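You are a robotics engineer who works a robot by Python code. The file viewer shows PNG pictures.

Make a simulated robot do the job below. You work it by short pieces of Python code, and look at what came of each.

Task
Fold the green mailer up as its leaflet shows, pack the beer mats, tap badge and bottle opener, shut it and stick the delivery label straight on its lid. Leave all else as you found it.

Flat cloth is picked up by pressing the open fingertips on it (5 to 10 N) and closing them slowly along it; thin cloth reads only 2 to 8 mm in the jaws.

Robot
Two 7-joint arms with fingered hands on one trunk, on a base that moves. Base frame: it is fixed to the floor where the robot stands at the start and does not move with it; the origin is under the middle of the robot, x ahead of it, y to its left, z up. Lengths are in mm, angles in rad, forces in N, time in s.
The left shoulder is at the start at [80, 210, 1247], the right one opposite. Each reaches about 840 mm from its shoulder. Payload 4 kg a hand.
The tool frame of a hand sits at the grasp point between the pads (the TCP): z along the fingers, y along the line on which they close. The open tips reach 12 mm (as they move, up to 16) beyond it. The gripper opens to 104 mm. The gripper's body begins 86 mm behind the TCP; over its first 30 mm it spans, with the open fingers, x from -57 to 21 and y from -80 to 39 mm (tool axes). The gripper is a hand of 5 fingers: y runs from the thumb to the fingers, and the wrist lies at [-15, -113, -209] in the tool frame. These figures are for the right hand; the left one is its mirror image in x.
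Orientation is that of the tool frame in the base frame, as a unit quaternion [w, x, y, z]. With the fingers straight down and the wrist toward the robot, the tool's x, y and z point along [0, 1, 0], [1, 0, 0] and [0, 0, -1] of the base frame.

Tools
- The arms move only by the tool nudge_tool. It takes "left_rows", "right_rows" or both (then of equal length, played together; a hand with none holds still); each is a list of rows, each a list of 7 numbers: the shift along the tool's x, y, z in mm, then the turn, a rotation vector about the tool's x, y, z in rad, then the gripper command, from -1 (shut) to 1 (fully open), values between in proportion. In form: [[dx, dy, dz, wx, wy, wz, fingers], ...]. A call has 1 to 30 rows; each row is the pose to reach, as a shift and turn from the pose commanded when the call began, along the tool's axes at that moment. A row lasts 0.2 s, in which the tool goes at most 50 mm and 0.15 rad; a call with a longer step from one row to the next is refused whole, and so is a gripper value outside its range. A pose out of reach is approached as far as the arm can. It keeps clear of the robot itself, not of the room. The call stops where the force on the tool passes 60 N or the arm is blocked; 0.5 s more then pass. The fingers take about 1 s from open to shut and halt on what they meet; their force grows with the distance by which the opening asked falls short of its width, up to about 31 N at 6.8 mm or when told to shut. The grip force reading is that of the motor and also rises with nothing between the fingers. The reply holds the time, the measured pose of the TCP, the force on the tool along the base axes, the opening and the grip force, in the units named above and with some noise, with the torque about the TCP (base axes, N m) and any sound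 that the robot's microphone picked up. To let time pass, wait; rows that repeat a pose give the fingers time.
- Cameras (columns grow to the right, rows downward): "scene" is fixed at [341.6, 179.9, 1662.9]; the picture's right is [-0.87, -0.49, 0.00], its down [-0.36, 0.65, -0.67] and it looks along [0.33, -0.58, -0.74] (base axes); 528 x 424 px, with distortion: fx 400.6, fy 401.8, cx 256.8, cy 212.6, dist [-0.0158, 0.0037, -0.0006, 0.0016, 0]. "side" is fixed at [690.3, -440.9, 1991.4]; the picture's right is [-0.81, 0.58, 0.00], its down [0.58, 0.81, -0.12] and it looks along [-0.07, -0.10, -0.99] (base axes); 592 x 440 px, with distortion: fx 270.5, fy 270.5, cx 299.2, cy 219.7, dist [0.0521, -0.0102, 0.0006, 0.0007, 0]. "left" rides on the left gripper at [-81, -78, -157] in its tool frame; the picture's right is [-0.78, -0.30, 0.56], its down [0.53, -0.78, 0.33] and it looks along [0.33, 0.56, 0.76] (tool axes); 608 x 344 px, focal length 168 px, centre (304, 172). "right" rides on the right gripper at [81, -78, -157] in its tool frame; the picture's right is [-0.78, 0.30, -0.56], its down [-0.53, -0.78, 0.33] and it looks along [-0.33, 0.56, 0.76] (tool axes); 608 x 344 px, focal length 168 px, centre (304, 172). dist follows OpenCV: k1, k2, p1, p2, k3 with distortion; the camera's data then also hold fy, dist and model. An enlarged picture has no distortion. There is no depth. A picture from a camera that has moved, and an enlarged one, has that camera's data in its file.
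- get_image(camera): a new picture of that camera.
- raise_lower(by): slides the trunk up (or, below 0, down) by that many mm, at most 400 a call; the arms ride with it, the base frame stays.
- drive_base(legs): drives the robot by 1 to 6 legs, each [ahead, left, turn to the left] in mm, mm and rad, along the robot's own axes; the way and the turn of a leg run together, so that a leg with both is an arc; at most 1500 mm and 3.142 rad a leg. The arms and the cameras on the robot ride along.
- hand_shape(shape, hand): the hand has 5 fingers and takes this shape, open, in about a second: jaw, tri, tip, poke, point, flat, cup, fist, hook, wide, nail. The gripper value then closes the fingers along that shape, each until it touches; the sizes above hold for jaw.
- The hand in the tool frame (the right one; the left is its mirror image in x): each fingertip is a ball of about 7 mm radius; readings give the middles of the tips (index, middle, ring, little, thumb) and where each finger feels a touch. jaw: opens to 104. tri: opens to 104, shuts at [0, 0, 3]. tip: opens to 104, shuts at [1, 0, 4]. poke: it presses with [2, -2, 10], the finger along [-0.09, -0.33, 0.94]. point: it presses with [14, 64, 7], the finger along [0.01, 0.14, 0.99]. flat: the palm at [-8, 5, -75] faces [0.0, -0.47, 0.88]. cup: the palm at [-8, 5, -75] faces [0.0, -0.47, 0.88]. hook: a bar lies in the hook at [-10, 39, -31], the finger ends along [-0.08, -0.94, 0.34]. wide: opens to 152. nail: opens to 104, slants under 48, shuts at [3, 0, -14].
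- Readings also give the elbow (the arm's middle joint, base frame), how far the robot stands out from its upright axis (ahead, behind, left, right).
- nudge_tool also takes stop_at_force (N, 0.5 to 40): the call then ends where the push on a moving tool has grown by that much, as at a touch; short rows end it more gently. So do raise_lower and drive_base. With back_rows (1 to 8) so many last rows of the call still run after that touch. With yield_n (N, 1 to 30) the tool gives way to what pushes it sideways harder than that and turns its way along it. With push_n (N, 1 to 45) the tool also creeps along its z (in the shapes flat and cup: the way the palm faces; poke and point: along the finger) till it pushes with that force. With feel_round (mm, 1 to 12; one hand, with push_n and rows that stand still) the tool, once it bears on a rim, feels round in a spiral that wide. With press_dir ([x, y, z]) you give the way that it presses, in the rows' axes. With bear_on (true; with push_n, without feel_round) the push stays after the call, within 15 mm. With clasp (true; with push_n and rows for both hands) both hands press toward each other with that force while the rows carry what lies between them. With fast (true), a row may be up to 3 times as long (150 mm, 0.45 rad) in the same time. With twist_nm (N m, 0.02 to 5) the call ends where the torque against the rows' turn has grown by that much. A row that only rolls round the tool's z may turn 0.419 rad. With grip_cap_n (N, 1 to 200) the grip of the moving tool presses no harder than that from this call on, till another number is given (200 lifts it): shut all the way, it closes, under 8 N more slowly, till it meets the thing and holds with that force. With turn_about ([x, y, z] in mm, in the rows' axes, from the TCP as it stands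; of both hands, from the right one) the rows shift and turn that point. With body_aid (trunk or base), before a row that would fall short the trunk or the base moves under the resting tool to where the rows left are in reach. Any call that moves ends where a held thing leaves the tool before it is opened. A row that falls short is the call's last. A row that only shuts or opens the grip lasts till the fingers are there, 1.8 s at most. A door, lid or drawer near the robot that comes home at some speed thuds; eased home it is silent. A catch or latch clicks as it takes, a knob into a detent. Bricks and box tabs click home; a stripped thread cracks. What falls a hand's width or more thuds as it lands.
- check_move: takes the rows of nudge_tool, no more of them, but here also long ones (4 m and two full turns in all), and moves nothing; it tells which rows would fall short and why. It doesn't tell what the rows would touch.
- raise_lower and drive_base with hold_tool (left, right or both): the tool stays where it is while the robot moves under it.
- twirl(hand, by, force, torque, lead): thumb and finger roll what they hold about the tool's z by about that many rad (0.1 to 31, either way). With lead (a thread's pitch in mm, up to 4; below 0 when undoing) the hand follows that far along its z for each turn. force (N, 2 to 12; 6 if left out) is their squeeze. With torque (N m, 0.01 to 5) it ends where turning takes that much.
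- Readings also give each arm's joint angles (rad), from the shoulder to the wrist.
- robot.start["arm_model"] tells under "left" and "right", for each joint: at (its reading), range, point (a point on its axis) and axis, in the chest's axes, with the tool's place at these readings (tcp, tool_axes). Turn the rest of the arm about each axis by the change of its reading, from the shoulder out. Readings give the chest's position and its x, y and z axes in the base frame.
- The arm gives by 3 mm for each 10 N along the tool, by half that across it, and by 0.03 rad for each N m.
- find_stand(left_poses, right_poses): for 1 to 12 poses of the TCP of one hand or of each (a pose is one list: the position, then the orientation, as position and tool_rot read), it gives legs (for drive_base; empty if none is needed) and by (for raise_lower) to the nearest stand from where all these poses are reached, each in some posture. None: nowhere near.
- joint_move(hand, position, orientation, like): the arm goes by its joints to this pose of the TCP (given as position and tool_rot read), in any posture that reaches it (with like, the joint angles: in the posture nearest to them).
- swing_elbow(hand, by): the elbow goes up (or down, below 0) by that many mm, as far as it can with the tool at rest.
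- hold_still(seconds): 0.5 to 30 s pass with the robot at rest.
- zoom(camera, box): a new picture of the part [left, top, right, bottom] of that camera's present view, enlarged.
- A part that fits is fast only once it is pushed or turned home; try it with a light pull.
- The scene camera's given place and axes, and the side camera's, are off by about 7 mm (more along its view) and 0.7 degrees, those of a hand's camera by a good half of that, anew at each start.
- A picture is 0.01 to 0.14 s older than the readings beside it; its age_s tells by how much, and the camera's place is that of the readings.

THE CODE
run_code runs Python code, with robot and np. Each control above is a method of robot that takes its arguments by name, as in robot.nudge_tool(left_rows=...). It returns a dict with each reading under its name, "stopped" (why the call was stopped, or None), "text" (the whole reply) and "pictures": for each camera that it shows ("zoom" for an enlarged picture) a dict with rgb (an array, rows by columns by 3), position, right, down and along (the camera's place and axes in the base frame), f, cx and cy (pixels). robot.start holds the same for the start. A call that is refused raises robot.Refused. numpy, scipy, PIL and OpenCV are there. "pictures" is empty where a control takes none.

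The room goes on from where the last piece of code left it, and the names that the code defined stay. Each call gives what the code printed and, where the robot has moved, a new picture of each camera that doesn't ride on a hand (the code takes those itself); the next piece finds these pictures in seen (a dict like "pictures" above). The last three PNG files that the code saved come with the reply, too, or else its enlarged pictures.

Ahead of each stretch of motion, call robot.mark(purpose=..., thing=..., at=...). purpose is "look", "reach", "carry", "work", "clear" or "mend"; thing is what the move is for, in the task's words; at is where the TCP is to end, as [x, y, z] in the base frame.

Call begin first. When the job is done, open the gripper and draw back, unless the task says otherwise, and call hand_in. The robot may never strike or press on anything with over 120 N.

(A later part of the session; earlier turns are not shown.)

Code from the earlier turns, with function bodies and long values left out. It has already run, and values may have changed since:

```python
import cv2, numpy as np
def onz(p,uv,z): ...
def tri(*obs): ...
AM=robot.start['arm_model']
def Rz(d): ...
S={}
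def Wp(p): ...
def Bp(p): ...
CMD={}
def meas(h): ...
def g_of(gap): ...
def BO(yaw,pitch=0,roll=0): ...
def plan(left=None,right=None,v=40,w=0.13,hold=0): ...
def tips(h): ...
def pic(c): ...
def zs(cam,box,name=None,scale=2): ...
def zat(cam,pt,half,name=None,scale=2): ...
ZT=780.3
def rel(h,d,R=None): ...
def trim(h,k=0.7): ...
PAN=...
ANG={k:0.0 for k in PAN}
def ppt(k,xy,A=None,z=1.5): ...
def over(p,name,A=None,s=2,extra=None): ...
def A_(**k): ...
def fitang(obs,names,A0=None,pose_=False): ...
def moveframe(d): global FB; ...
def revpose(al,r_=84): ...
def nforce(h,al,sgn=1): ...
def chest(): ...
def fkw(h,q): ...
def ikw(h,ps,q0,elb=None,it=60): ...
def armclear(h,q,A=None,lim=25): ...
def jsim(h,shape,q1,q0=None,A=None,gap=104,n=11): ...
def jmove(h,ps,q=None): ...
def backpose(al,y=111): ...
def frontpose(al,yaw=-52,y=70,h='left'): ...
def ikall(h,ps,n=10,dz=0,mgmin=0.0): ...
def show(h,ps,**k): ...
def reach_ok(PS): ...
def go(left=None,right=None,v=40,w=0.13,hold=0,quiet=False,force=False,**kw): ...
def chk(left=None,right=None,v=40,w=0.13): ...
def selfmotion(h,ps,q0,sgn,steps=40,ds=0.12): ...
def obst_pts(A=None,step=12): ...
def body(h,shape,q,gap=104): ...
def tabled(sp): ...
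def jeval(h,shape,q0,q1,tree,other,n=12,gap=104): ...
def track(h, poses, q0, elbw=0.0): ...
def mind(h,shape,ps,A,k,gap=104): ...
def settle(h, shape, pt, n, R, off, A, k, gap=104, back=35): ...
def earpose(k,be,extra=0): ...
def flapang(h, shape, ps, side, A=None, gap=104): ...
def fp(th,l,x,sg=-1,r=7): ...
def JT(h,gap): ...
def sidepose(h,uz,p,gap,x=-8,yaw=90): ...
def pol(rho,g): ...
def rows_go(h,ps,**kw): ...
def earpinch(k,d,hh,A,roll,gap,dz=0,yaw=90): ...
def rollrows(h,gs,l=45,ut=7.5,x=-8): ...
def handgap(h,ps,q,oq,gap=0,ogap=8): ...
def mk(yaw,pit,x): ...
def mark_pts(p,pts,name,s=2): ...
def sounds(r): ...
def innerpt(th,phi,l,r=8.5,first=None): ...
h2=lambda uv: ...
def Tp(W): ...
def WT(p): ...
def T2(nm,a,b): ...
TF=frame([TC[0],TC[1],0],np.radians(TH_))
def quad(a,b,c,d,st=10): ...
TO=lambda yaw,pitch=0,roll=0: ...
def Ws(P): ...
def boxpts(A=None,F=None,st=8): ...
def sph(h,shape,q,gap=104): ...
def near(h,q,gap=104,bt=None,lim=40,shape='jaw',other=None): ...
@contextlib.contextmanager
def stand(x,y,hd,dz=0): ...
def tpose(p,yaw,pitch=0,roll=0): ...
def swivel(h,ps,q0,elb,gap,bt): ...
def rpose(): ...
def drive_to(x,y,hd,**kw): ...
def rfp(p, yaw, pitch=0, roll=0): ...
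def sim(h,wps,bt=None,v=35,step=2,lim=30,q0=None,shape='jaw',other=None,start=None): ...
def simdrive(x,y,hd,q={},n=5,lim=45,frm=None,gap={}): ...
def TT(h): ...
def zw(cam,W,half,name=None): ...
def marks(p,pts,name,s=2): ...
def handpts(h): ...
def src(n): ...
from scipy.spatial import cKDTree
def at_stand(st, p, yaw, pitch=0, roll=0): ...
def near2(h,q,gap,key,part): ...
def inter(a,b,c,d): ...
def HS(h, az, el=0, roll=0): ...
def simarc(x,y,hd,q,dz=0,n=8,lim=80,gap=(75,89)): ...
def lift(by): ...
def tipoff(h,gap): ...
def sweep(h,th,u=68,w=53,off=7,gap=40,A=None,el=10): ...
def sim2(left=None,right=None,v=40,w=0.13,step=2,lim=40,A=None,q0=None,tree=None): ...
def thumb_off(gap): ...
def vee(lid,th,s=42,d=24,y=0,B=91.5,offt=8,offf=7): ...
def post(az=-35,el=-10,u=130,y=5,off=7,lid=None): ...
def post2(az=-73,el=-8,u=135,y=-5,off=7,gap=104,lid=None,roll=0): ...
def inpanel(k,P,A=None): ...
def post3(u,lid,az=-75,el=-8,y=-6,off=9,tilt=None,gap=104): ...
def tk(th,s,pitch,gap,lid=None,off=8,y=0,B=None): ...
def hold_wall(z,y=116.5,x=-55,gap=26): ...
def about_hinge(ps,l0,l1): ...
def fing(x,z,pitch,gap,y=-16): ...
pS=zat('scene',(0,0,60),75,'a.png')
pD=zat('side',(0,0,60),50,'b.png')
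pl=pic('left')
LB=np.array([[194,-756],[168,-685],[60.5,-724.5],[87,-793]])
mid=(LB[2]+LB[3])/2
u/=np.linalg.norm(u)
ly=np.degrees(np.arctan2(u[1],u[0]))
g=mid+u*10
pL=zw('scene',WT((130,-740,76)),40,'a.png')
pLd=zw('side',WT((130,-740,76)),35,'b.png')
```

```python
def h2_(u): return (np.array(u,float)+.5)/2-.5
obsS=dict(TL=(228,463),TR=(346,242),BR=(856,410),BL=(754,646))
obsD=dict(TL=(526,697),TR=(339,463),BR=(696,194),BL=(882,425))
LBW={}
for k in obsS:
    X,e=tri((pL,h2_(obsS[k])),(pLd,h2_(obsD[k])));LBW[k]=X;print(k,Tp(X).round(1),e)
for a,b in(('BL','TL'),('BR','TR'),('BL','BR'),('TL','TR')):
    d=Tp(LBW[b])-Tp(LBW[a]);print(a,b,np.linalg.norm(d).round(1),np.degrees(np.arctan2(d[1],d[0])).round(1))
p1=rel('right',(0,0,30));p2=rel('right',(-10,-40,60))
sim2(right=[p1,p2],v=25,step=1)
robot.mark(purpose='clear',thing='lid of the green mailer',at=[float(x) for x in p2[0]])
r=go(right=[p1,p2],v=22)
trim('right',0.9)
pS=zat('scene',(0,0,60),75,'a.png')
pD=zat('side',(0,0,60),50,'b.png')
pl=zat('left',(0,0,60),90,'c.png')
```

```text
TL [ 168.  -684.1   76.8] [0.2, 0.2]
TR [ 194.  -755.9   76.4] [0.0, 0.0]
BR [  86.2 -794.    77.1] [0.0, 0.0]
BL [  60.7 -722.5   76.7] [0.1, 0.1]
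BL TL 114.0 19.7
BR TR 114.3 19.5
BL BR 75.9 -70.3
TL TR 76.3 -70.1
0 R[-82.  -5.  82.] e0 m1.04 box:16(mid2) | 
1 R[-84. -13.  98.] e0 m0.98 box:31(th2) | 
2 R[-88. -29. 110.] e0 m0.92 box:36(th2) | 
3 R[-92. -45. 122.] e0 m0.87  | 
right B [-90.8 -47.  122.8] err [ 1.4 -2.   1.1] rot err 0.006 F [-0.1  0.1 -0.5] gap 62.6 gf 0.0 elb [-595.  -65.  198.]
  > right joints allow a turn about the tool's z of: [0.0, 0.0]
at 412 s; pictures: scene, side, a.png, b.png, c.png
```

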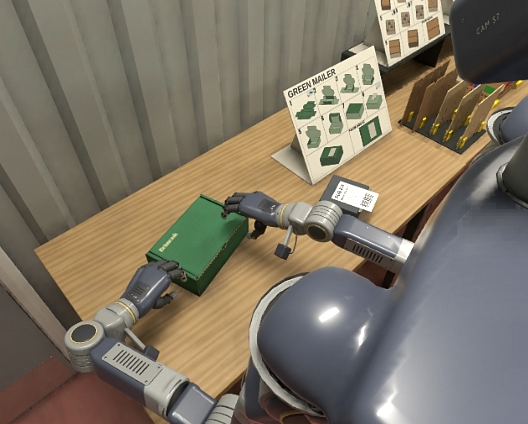

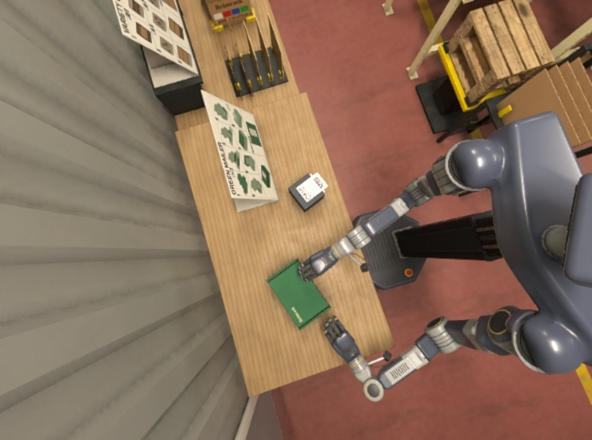

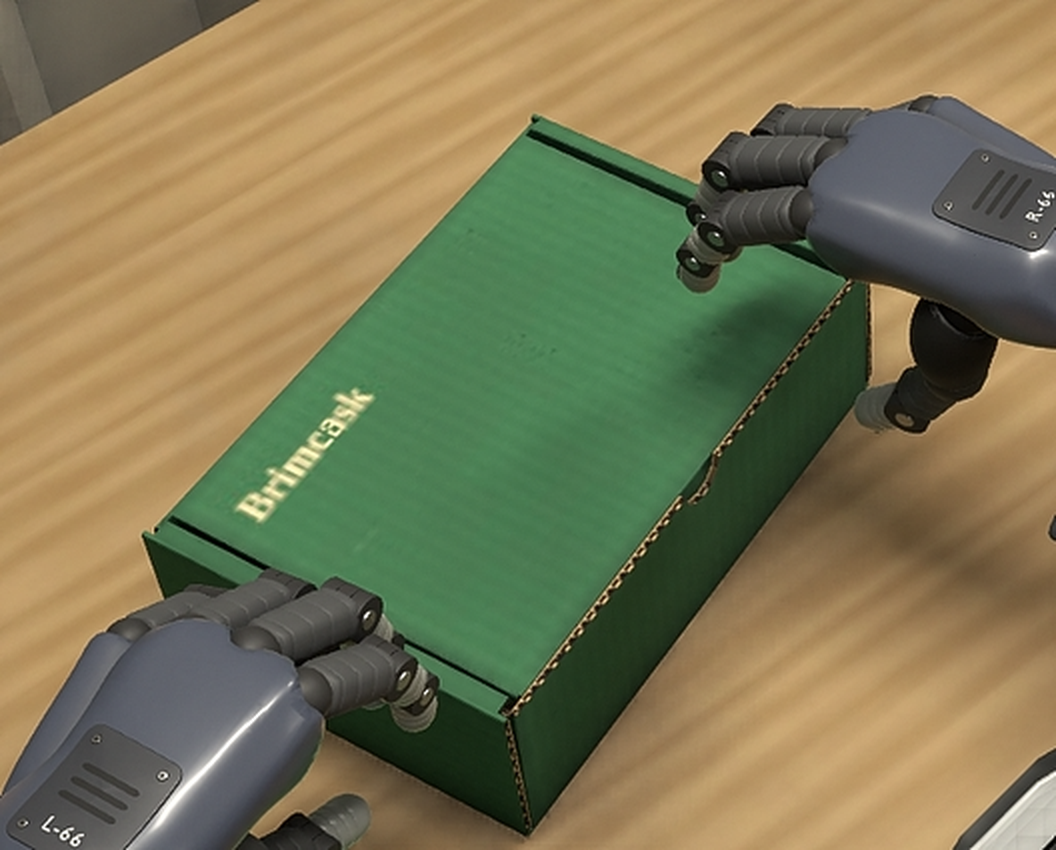

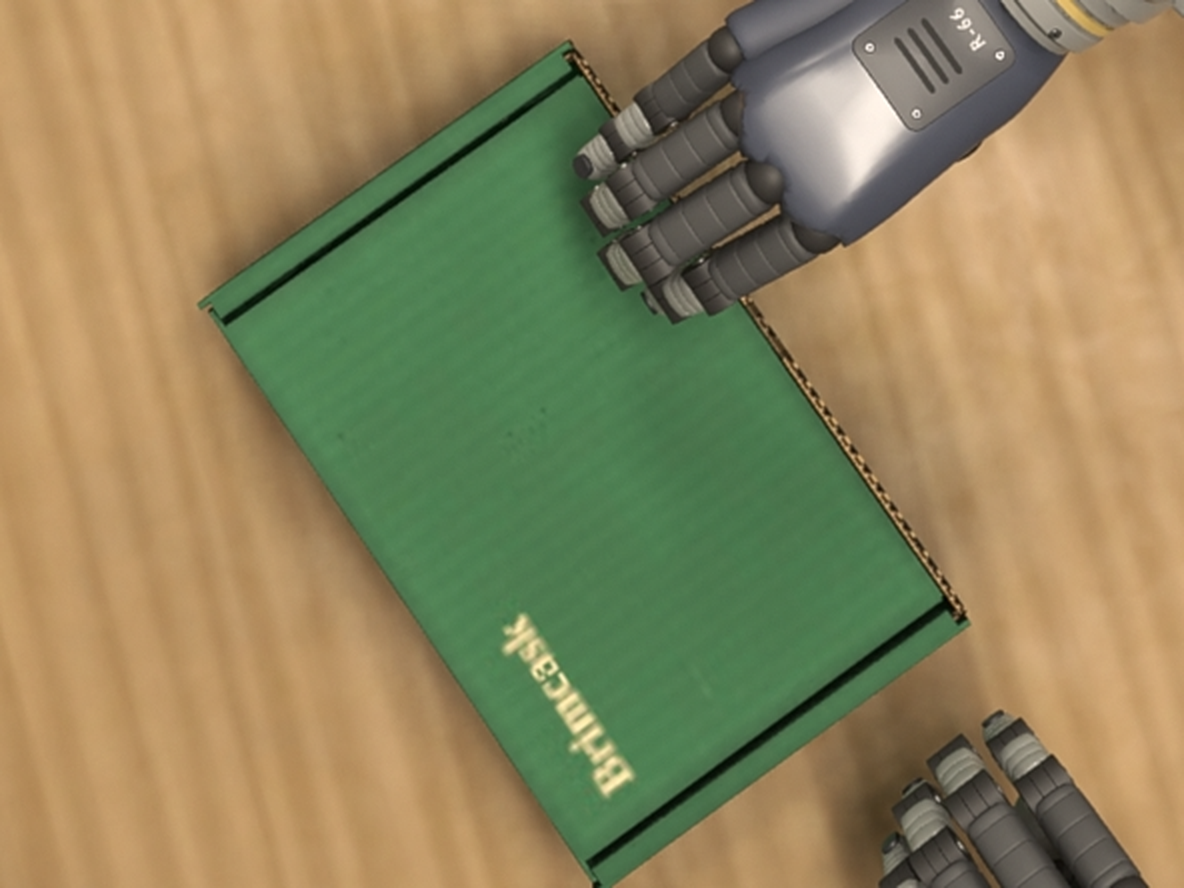

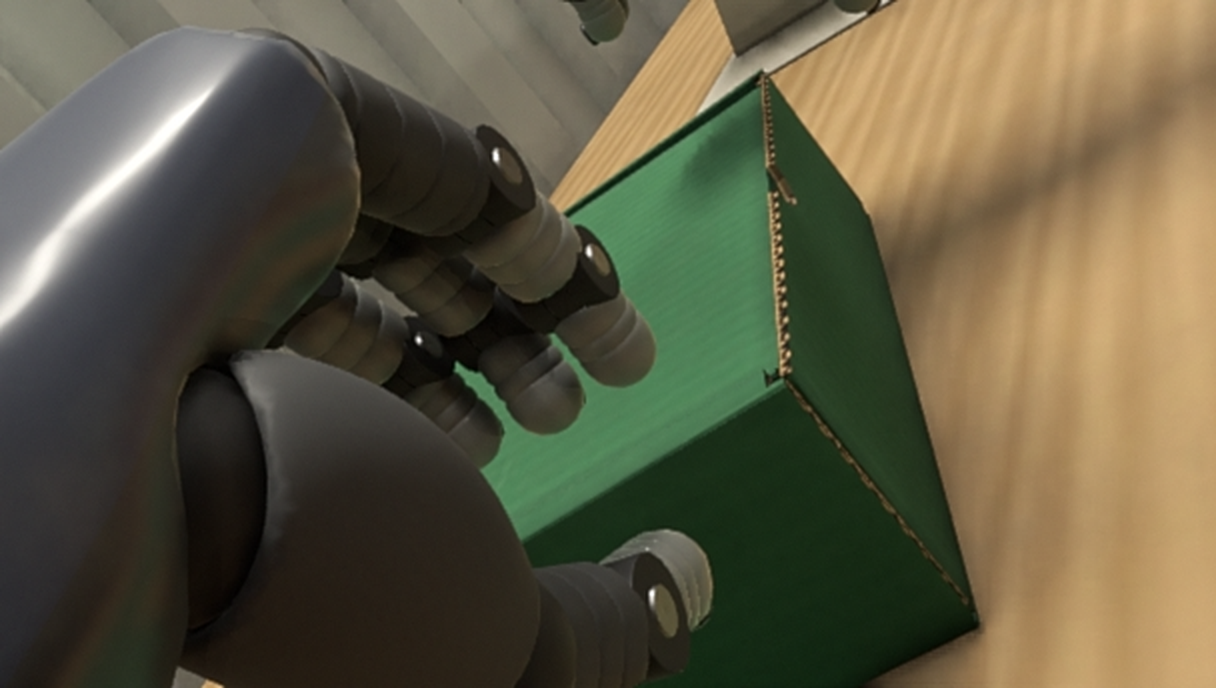

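```python
C=dict(wBR=((536,115),(198,303)),wFL=((507,716),(970,622)),lBR=((527,135),(224,326)),lBL=((171,515),(591,861)),lFL=((514,699),(943,600)))
for k,(a,b) in C.items():
    X,e=tri((pS,h2_(a)),(pD,h2_(b)));print(k,Bp(X).round(1),e)
print(Bp(onz(pD,h2_((579,75)),ZT+77)).round(1),Bp(onz(pD,h2_((570,40)),ZT+78)).round(1))
obs=[(pS,'oR',(77.8,-194),(536,115)),(pS,'oL',(77.8,194),(143,533)),(pS,'oL',(-77.8,194),(507,716)),(pD,'oR',(-77.8,-194),(570,40)),(pD,'oR',(77.8,-194),(198,303)),(pD,'oL',(-77.8,194),(970,622)),(pD,'lid',(302,-107.5),(579,75)),(pD,'lid',(302,107.5),(943,600)),(pS,'lid',(302,107.5),(514,699))]
A,d=fitang(obs,['lid'],ANG,True)
print([ppt(k,xy,ANG).round(1) for _,k,xy,_ in obs])
```

```text
wBR [  82.  -121.8   76.4] [0.2, 0.2]
wFL [-74.7 116.6  80.8] [0.2, 0.2]
lBR [  78.7 -110.3   76.8] [0.5, 0.5]
lBL [ 76.4 107.5  80. ] [0.3, 0.3]
lFL [-70.7 107.1  75.1] [0.4, 0.4]
[ -70.5 -110.3   77. ] [ -74.8 -122.    78. ]
{'lid': np.float64(89.4)} [ 4.1 -2.2 -0.1] res mm [-0.5  0.3  0.6 -0.8 -0.7  1.4  0.2  1.8  0.8  0.5 -1.5 -0.3  1.2  0.2 -1.1 -1.1  1.5 -0.6]
[array([  77.8, -118.5,   77. ]), array([ 77.8, 118.5,  77. ]), array([-77.8, 118.5,  77. ]), array([ -77.8, -118.5,   77. ]), array([  77.8, -118.5,   77. ]), array([-77.8, 118.5,  77. ]), array([ -75.2, -107.5,   76.7]), array([-75.2, 107.5,  76.7]), array([-75.2, 107.5,  76.7])]
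at 412 s; pictures: none, as the robot has not moved
```

```python
moveframe(d);ANG['lid']=89.0;bt=cKDTree(boxpts())
Lc={k:Tp(v) for k,v in LBW.items()}
mid=(Lc['BL']+Lc['BR'])/2;u=(Lc['TL']+Lc['TR'])/2-mid;u[2]=0;u/=np.linalg.norm(u);vv=np.array([-u[1],u[0],0]);ly=np.degrees(np.arctan2(u[1],u[0]))
LF=lambda q: np.array([(q-mid)@u,(q-mid)@vv,q[2]])
for a,b in(((760,341),(592,216)),((623,648),(835,520))):
    X,e=tri((pL,h2_(a)),(pLd,h2_(b)));print('bar',LF(Tp(X)).round(1),e)
def LP(s,y,z,pit,gap=None):
    q=mid+u*s+vv*y;q[2]=z
    return (WT(q),TO(ly,pit))+(() if gap is None else (g_of(gap),))
print(mid,ly,Tp(CMD['right'][0]),Tp(CMD['left'][0]))
for pit in (75,80,85):
  for dz in (0,-60,-120):
    with stand(*rpose(),dz):
        print('pitch',pit,'dz',dz)
        wps=[tpose((150,-590,140),19,52)+(g_of(45),),tpose((30,-745,112),ly,pit-8)+(g_of(34),),LP(-25,0,79,pit,30),LP(7,0,77,pit,30)]
        q=sim('right',wps,bt,v=40,step=4,lim=40);print(q.round(2))
```

```text
bar [ 24.3 -49.7  76.4] [0.0, 0.0]
bar [24.1 49.7 75.4] [0.1, 0.1]
[  73.44 -758.29   76.9 ] 19.60709907344802 [ 243.3  -406.33  122.69] [ 214.18 -198.89  107.  ]
pitch 75 dz 0
  [ 227. -439.  126.] e0 m0.82 elb [-267. -573.  203.] 
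  [ 160. -571.  138.] e0 m0.74 elb [-339. -569.  229.] 
  [  73. -689.  122.] e0 m0.64 elb [-317. -554.  218.] printer:25(th2) label:29(th2)
  [  80. -756.   77.] e0 m0.31 elb [-259. -656.  216.] label:13(th2) printer:21(mid2) table:39(flange)
[-1.22 -0.38  1.82  0.64  2.51 -1.7  -2.34]
pitch 75 dz -60
  [ 227. -439.  126.] e0 m0.65 elb [-256. -568.  140.] 
  [ 160. -571.  138.] e0 m0.62 elb [-337. -554.  167.] 
  [  73. -689.  122.] e0 m0.63 elb [-310. -532.  157.] printer:25(th2) label:29(th2)
  [  80. -756.   77.] e0 m0.11 elb [-174. -573.  137.] label:13(th2) printer:21(mid2) table:39(flange)
[ 0.75  0.14  0.68  1.    1.75 -1.9  -1.95]
pitch 75 dz -120
  [ 227. -439.  126.] e0 m0.51 elb [-227. -567.   76.] 
  [ 160. -571.  138.] e0 m0.44 elb [-315. -535.   99.] 
  [  73. -689.  122.] e0 m0.56 elb [-281. -515.   90.] printer:25(th2) label:29(th2)
  [  80. -756.   77.] e0 m0.20 elb [-184. -556.   76.] label:13(th2) printer:21(mid2) table:39(flange)
[ 0.52  0.08  0.85  1.27  1.85 -1.81 -1.74]
pitch 80 dz 0
  [ 227. -439.  126.] e0 m0.82 elb [-267. -573.  203.] 
  [ 160. -571.  138.] e0 m0.74 elb [-339. -569.  229.] 
  [  73. -689.  122.] e0 m0.58 elb [-308. -552.  215.] printer:23(th2) label:29(th2)
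  [  80. -756.   77.] e0 m0.19 elb [-240. -668.  217.] label:13(th2) printer:20(th2) table:28(flange)
[-1.42 -0.4   1.96  0.47  2.59 -1.82 -2.41]
pitch 80 dz -60
  [ 227. -439.  126.] e0 m0.65 elb [-256. -568.  140.] 
  [ 160. -571.  138.] e0 m0.62 elb [-337. -554.  167.] 
  [  73. -689.  122.] e0 m0.59 elb [-305. -531.  155.] printer:23(th2) label:29(th2)
  [  80. -756.   77.] e0 m0.10 elb [-182. -583.  136.] label:13(th2) printer:20(th2) table:28(flange)
[ 1.01  0.15  0.35  0.9   1.87 -1.91 -2.01]
pitch 80 dz -120
  [ 227. -439.  126.] e0 m0.51 elb [-227. -567.   76.] 
  [ 160. -571.  138.] e0 m0.44 elb [-315. -535.   99.] 
  [  73. -689.  122.] e0 m0.55 elb [-281. -514.   90.] printer:23(th2) label:29(th2)
  [  80. -756.   77.] e0 m0.17 elb [-182. -560.   76.] label:13(th2) printer:20(th2) table:28(flange)
[ 0.57  0.09  0.81  1.19  1.92 -1.84 -1.79]
pitch 85 dz 0
  [ 227. -439.  126.] e0 m0.82 elb [-267. -573.  203.] 
  [ 160. -571.  138.] e0 m0.74 elb [-339. -569.  229.] 
  [  73. -689.  122.] e0 m0.52 elb [-298. -550.  211.] printer:22(th2) label:28(th2)
  [  80. -756.   77.] e0 m0.04 elb [-211. -682.  220.] label:14(th2) table:18(flange) printer:18(th2)
[-1.67 -0.44  2.13  0.25  2.66 -1.97 -2.48]
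pitch 85 dz -60
  [ 227. -439.  126.] e0 m0.65 elb [-256. -568.  140.] 
  [ 160. -571.  138.] e0 m0.62 elb [-337. -554.  167.] 
  [  73. -689.  122.] e0 m0.56 elb [-299. -530.  153.] printer:22(th2) label:28(th2)
  [  80. -756.   77.] e0 m0.09 elb [-194. -596.  137.] label:14(th2) table:18(flange) printer:18(th2)
[ 1.29  0.18 -0.05  0.78  2.03 -1.92 -2.08]
pitch 85 dz -120
  [ 227. -439.  126.] e0 m0.51 elb [-227. -567.   76.] 
  [ 160. -571.  138.] e0 m0.44 elb [-315. -535.   99.] 
  [  73. -689.  122.] e0 m0.54 elb [-280. -513.   90.] printer:22(th2) label:28(th2)
  [  80. -756.   77.] e0 m0.13 elb [-179. -564.   76.] label:14(th2) table:18(flange) printer:18(th2)
[ 0.62  0.11  0.74  1.1   1.98 -1.88 -1.84]
at 412 s; pictures: none, as the robot has not moved
```

```python
def LP(s,y,z,pit,gap=None,dy=0):
    q=mid+u*s+vv*y;q[2]=z
    return (WT(q),TO(ly+dy,pit))+(() if gap is None else (g_of(gap),))
for pit in (80,85):
  for dy in (0,-10,-20):
        print('pitch',pit,'dy',dy)
        wps=[tpose((150,-590,145),ly+dy,52)+(g_of(45),),tpose((25,-735,118),ly+dy,pit-10)+(g_of(34),),LP(-28,0,80,pit,30,dy),LP(7,0,77,pit,30,dy)]
        q=sim('right',wps,bt,v=40,step=4,lim=40);print(q.round(2), reach_ok(plan(None,wps,40,0.13)))
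        o=ikall('right',wps[-1][:2],6);print([(np.round(x[0],2).tolist(),round(x[1],2),Tp(Wp(x[2])).round(0).tolist()) for x in o[:1]])
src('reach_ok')
```

```text
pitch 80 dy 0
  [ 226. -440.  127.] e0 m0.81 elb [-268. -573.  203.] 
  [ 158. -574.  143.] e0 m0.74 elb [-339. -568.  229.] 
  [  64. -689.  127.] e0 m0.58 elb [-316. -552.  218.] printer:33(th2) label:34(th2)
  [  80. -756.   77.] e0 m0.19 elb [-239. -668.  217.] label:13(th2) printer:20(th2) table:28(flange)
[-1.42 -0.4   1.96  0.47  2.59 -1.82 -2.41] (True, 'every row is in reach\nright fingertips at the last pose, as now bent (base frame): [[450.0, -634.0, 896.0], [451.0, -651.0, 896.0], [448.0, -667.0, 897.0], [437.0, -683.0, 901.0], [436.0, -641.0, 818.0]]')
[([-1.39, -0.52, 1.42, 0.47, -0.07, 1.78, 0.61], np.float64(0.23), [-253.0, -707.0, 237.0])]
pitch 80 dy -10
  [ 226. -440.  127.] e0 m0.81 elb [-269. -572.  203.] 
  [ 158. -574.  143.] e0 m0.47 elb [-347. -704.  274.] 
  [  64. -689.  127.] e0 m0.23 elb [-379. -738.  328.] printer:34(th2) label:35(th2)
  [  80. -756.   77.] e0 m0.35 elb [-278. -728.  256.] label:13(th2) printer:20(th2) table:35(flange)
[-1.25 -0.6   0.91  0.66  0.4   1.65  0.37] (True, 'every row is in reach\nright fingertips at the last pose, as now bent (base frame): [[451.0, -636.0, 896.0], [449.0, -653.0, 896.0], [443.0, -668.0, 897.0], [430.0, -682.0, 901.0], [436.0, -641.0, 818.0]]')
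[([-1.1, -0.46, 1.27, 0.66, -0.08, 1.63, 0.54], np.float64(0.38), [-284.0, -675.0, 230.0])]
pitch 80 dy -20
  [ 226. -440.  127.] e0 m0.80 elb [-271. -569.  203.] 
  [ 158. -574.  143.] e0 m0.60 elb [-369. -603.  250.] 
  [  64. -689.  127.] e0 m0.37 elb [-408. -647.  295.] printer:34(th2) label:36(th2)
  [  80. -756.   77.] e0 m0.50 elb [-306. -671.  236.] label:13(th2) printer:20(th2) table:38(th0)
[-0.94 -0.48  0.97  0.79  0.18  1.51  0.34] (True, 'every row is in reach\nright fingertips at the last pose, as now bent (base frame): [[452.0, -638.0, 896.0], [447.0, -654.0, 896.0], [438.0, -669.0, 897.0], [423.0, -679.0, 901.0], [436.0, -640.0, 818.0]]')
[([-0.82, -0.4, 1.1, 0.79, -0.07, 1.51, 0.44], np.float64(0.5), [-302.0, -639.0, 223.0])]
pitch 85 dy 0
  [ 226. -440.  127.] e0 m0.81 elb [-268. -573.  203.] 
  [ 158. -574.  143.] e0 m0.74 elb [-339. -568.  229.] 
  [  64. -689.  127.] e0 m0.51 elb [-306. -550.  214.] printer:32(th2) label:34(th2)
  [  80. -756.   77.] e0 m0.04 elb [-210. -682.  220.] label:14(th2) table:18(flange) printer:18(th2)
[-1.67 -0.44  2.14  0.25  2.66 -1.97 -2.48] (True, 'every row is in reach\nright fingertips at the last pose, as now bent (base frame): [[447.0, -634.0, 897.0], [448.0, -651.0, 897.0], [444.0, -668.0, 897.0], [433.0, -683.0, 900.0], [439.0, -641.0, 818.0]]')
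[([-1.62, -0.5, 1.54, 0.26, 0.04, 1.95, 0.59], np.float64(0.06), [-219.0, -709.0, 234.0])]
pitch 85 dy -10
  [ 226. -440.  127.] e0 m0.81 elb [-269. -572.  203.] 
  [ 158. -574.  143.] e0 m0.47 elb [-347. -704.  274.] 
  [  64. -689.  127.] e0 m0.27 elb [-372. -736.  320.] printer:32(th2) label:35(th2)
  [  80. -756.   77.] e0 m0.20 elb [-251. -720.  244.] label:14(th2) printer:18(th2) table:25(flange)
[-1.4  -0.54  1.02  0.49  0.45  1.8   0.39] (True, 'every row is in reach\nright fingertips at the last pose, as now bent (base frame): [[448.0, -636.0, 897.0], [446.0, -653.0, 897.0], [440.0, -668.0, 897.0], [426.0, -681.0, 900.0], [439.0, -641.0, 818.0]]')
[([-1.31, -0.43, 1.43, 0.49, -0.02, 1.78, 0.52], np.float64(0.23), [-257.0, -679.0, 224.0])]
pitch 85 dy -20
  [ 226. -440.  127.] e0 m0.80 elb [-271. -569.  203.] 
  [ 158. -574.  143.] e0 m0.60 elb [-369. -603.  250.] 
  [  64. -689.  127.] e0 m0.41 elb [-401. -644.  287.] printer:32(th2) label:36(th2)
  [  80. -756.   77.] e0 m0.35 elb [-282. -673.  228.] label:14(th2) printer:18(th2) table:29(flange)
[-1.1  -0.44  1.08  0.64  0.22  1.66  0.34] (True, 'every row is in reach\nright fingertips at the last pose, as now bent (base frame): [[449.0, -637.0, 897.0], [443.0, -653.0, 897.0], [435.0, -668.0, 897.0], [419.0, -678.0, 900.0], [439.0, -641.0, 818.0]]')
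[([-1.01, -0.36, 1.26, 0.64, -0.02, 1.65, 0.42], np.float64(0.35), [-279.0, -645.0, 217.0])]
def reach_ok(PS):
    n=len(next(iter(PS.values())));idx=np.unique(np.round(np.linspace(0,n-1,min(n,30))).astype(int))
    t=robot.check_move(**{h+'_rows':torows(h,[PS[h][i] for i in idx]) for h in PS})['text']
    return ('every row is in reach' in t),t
at 412 s; pictures: scene, side
```

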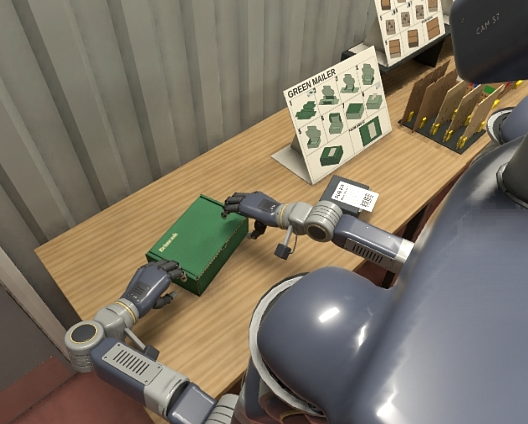

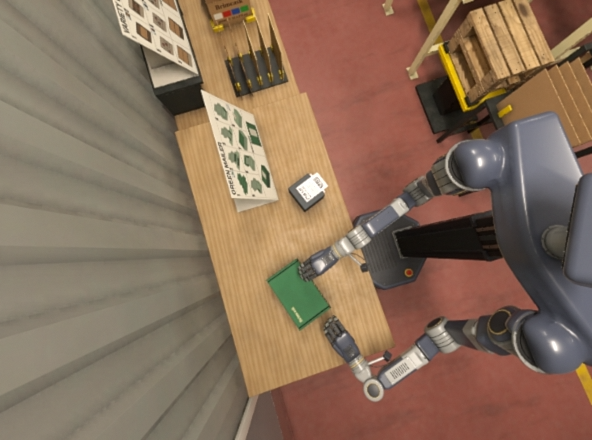

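```python
DY=-10;PIT=80
wps=[tpose((150,-590,145),ly+DY,52)+(g_of(45),),tpose((25,-735,118),ly+DY,PIT-10)+(g_of(34),),LP(-26,0,79,PIT,30,DY)]
robot.mark(purpose='reach',thing='delivery label',at=[float(x) for x in LP(7,0,77,PIT,30,DY)[0]])
r=go(right=wps,v=42)
trim('right',0.9)
print(np.round(S['right_joint angles'],2)); print([LF(t).round(1) for t in TT('right')]); print(LF(Tp(meas('right')[0])).round(1), S['chest position'])
pr=zw('right',WT(mid+u*30),110);marks(pr,[(W,(255,0,0)) for W in LBW.values()],'a.png')
pL2=zw('scene',WT(mid+u*20),45,'b.png')
pLd2=zw('side',WT(mid+u*20),35,'c.png')
```

```text
right B [-382.8 -334.9   75.2] err [ 2.1 -0.5 -3.8] rot err 0.010 F [0.2 0.2 0.7] gap 28.4 gf 0.1 elb [-691. -234.  273.]
  > right joints allow a turn about the tool's z of: [2.618, -3.142]
[-1.3  -0.7   0.64  0.64  0.68  1.77  0.3 ]
[array([-14.9,   4.2,  96. ]), array([-17.7, -12.4,  96.4]), array([-24.8, -29.2,  97.3]), array([-37.9, -40.5, 102.5]), array([-24.7,  -0.7,  53.5])]
[-24.   -0.6  75.2] [221.3, -151.7, 1275.2]
at 416 s; pictures: scene, side, a.png, b.png, c.png
```

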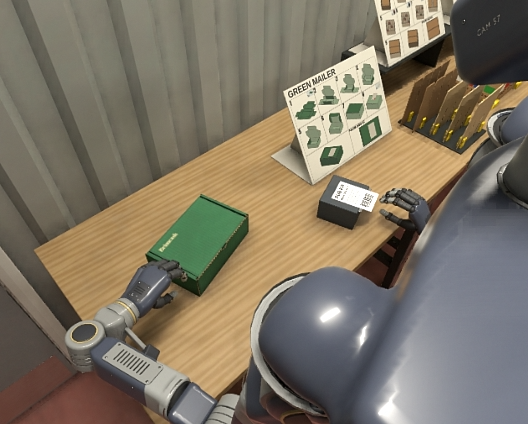

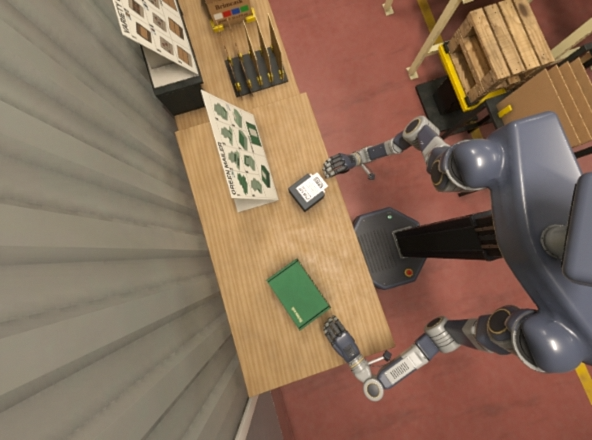

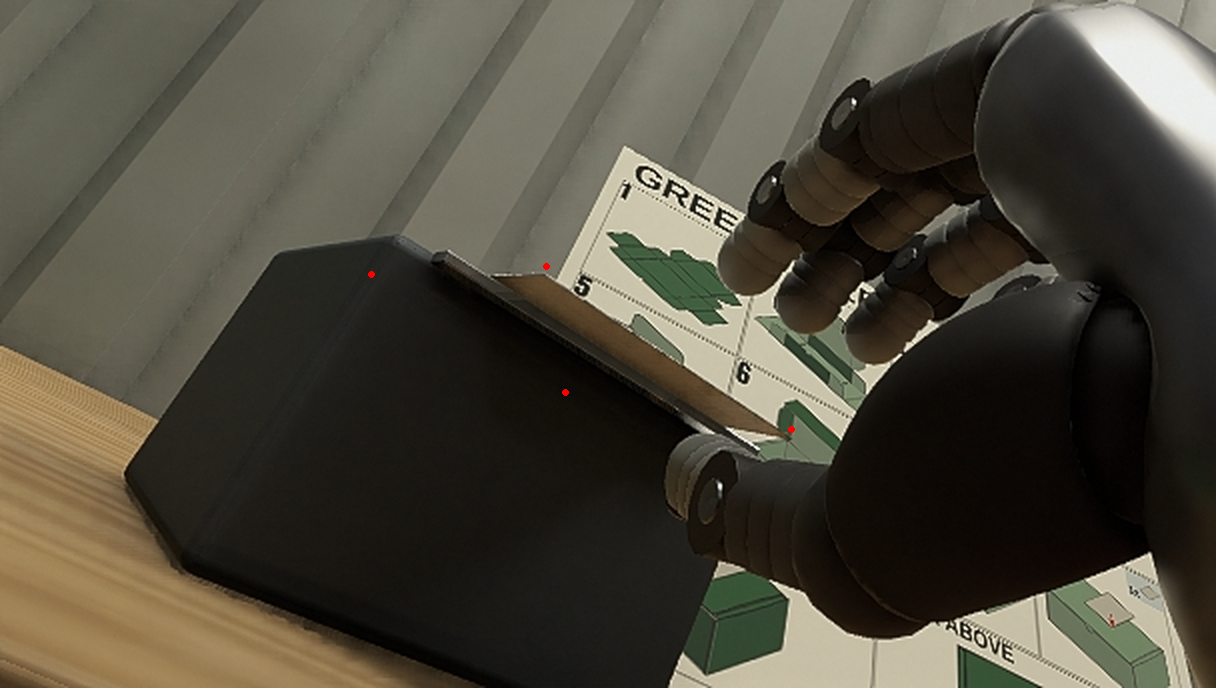

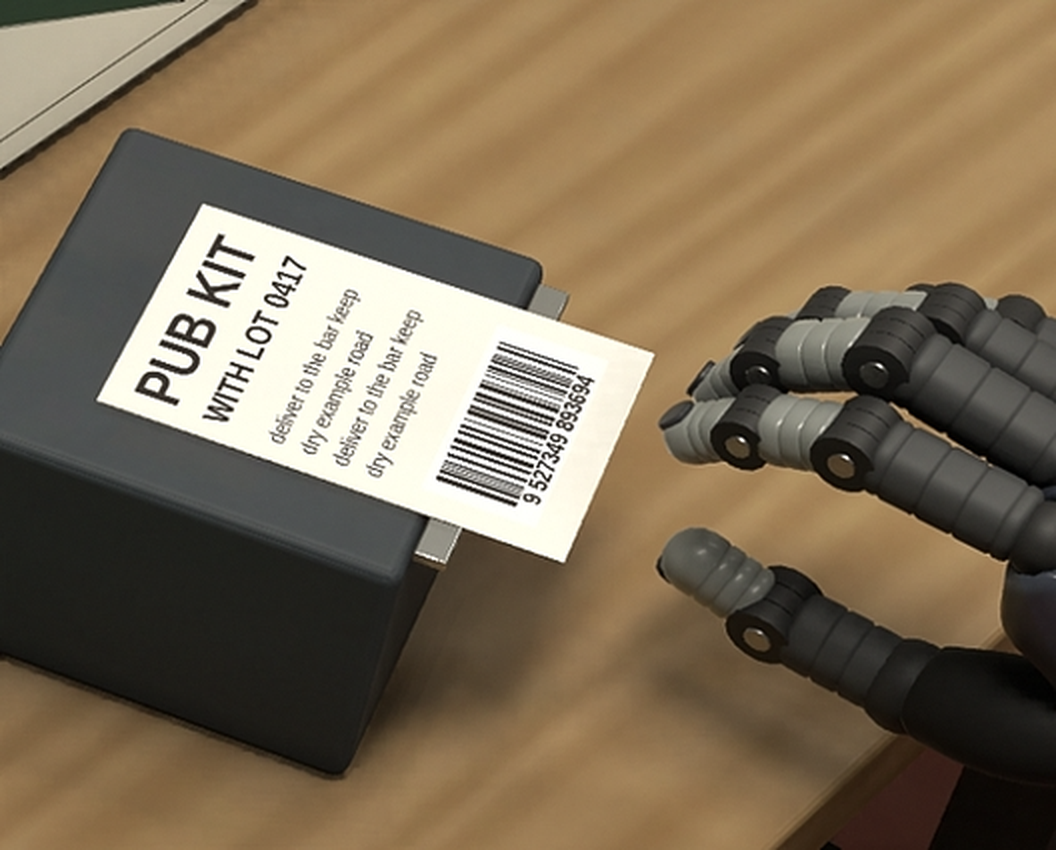

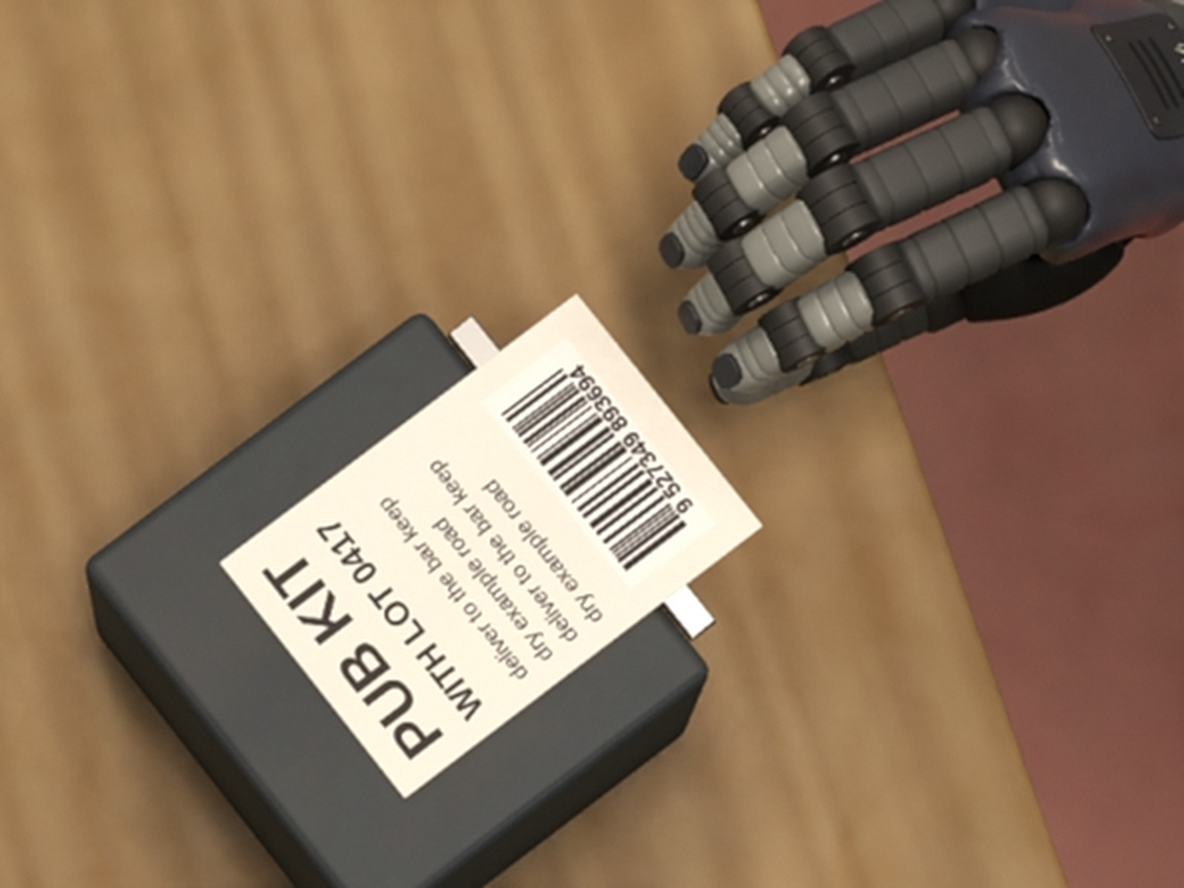

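```python
gp=LP(8,2,76.3,PIT,26,DY)
r=go(right=[gp],v=16)
trim('right',0.9)
print(LF(Tp(meas('right')[0])).round(1))
r=go(right=[(gp[0],gp[1],-1)],hold=2,grip_cap_n=10)
print([LF(t).round(1) for t in TT('right')]); print(r['text'])
pr=zw('right',WT(mid+u*30),110,'a.png')
pL2=zw('scene',WT(mid+u*40),45,'b.png')
```

```text
right B [-351.7 -331.2   79.6] err [-0.7 -0.5  3.3] rot err 0.010 F [-0.3  1.2  0.5] gap 26.3 gf 0.0 elb [-684. -236.  272.]
  > right joints allow a turn about the tool's z of: [2.793, -2.967]
[ 7.2  1.5 79.6]
right B [-349.7 -331.5   79.2] err [ 1.3 -0.8  2.9] rot err 0.010 F [0.4 0.1 0.6] gap 0.2 gf 6.2 elb [-683. -236.  272.]
  > left_mean force: [0.14, -0.28, 0.35]
  > right_mean force: [-0.07, 0.06, 0.35]
  > right_touch: [[6.0, -0.2, 5.7], [-11.4, -1.2, 6.0], -, -, [0.5, -2.0, 2.3]]
  > right joints allow a turn about the tool's z of: [2.793, -2.967]
[array([15.1,  5.8, 84. ]), array([ 12.6, -10.8,  83.4]), array([  6.3, -26.3,  83.8]), array([ -8.7, -40.3,  88. ]), array([11.7,  0.9, 70.1])]
t: 418.5
left_position: [732.9, -149.5, 885.0]
left_tool_rot: [0.325, 0.946, -0.004, -0.002]
left_force: [0.9, -0.9, 0.5]
left_mean force: [0.14, -0.28, 0.35]
left_torque: [0.0, 0.0, 0.02]
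left_finger_gap: 26.9
left_grasp_force: 0.0
left_shape: jaw
left_fingertips: [[-6.8, 20.0, 3.6], [11.0, 19.5, 4.5], [27.5, 19.8, 0.7], [42.0, 22.5, -12.8], [-0.1, -20.9, 2.6]]
left_joint angles: [0.747, 0.379, -0.435, 1.127, 1.466, -1.573, -1.67]
left_elbow: [445.0, 66.1, 990.2]
right_position: [439.8, -639.7, 859.5]
right_tool_rot: [0.484, 0.574, 0.508, 0.423]
right_force: [0.4, 0.1, 0.6]
right_mean force: [-0.07, 0.06, 0.35]
right_torque: [-0.03, -0.01, 0.0]
right_finger_gap: 0.2
right_grasp_force: 6.2
right_shape: jaw
right_fingertips: [[5.5, 5.6, 4.1], [-11.3, 5.0, 4.5], [-27.6, 4.7, 0.9], [-43.9, 6.5, -12.1], [0.2, -8.5, 4.0]]
right_touch: [[6.0, -0.2, 5.7], [-11.4, -1.2, 6.0], -, -, [0.5, -2.0, 2.3]]
right_joint angles: [-1.353, -0.693, 0.688, 0.691, 0.688, 1.698, 0.267]
right_elbow: [108.0, -540.9, 1051.9]
right joints allow a turn about the tool's z of: [2.793, -2.967]
trunk travel left (down, up): [-650.0, 190.0]
robot x, y, heading: [220.8, -150.7, -0.334]
stands out: [540.0, 270.0, 433.0, 497.0]
chest position: [221.3, -151.7, 1275.3]
chest axes: [[0.9444, -0.3288, -0.0015], [0.3288, 0.9444, 0.0005], [0.0013, -0.0009, 1.0]]
at 418 s; pictures: scene, side, a.png, b.png
```

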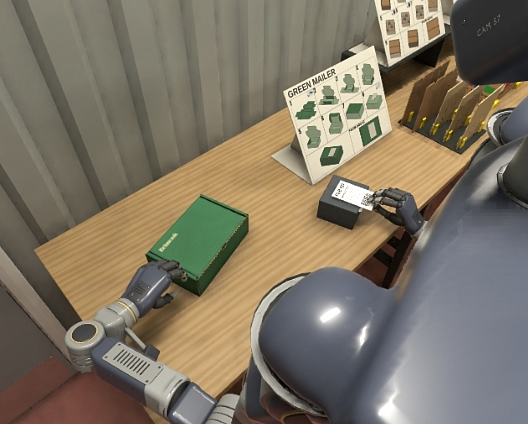

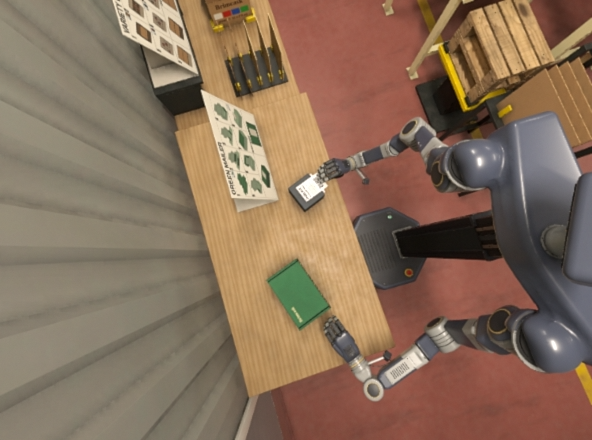

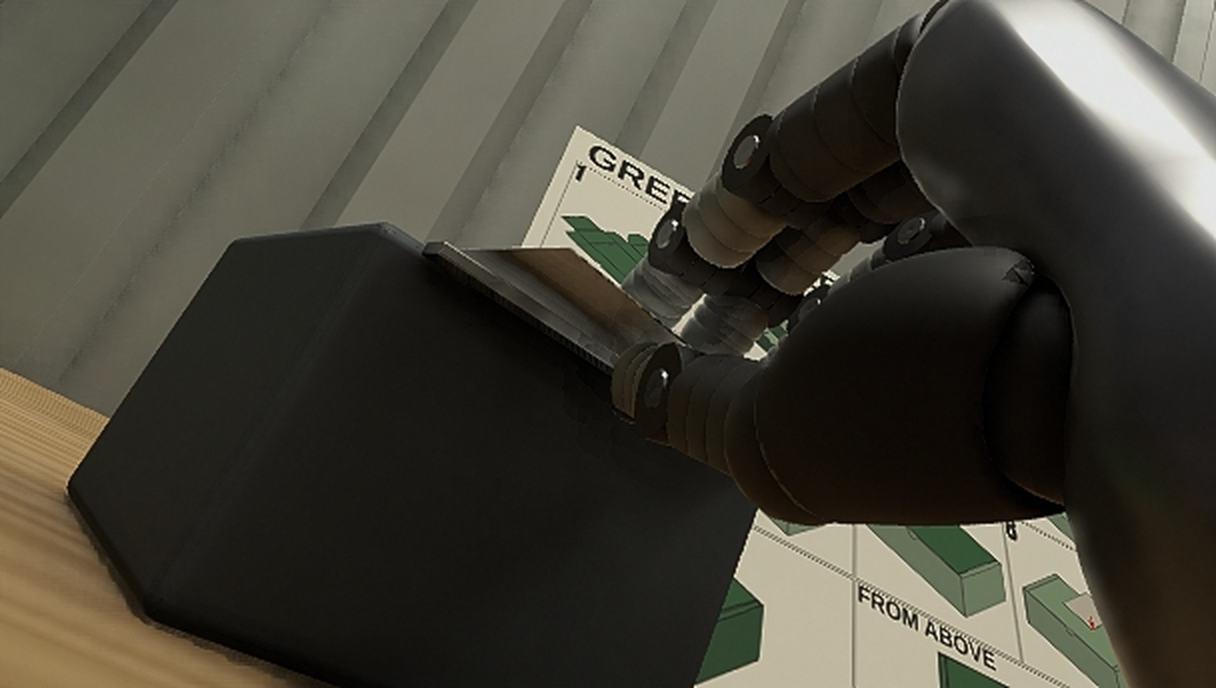

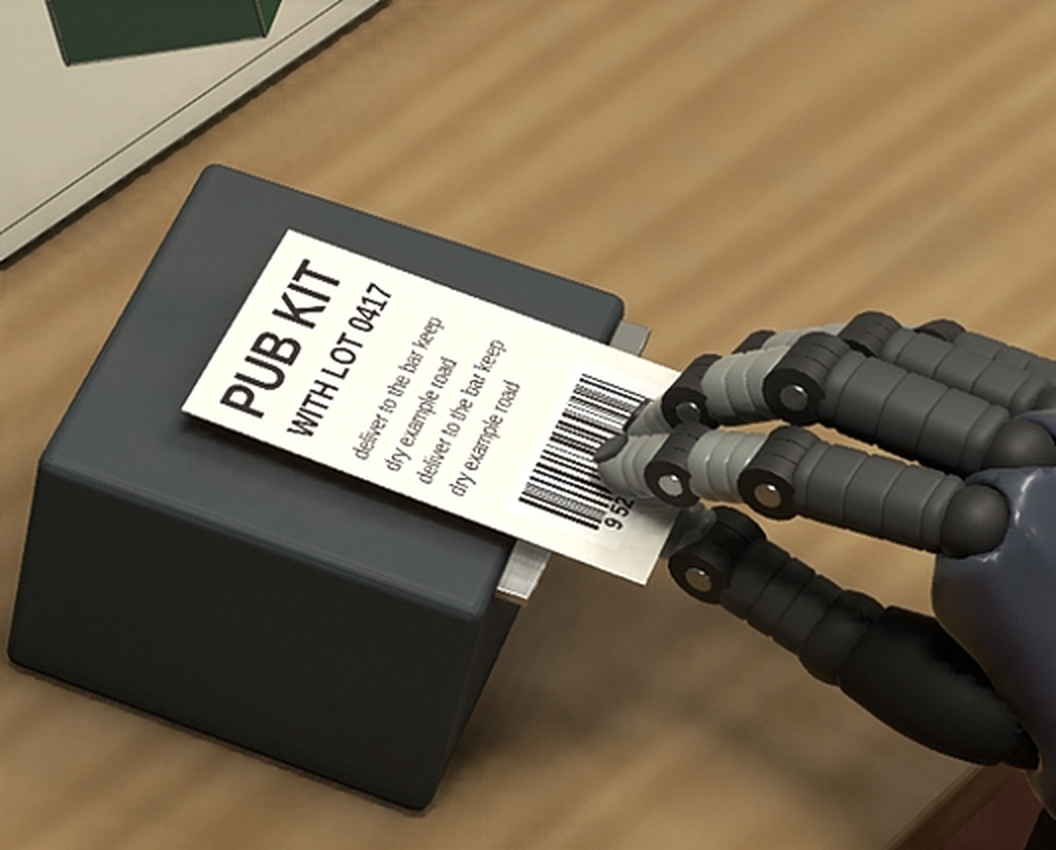

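```python
R0=CMD['right'][1]
p1=(CMD['right'][0]+TF[1]@(u*-8+[0,0,25]),R0)
p2=(CMD['right'][0]+TF[1]@(u*-8+vv*10+[0,0,55]),R0)
robot.mark(purpose='carry',thing='delivery label',at=[float(x) for x in Wp((-45,-21,105))])
r=go(right=[p1,p2],v=12,stop_at_force=6)
print(S['right_touch'] if 'right_touch' in S else None, S['right_fingertips'])
c=meas('right')[0]+TF[1]@(u*45)
pr=zw('right',c,110,'a.png')
pL2=zw('scene',c,40,'b.png')
pLd2=zw('side',c,32,'c.png')
```

```text
right B [-358.8 -320.   133.3] err [0.6 1.1 2. ] rot err 0.010 F [0.1 0.4 0.2] gap 0.2 gf 9.8 elb [-729. -246.  316.]
  > right_touch: [[7.1, 3.2, 4.9], [-8.6, 0.0, 3.1], [-27.4, -4.2, -1.4], -, [-0.4, 0.7, 3.4]]
  > right joints allow a turn about the tool's z of: [2.618, -6.283]
[[7.1, 3.2, 4.9], [-8.6, 0.0, 3.1], [-27.4, -4.2, -1.4], None, [-0.4, 0.7, 3.4]] [[6.1, 7.4, 3.6], [-10.3, 5.1, 3.5], [-27.8, 2.0, -0.7], [-42.6, 3.2, -11.7], [1.1, -4.8, 3.2]]
at 421 s; pictures: scene, side, a.png, b.png, c.png
```

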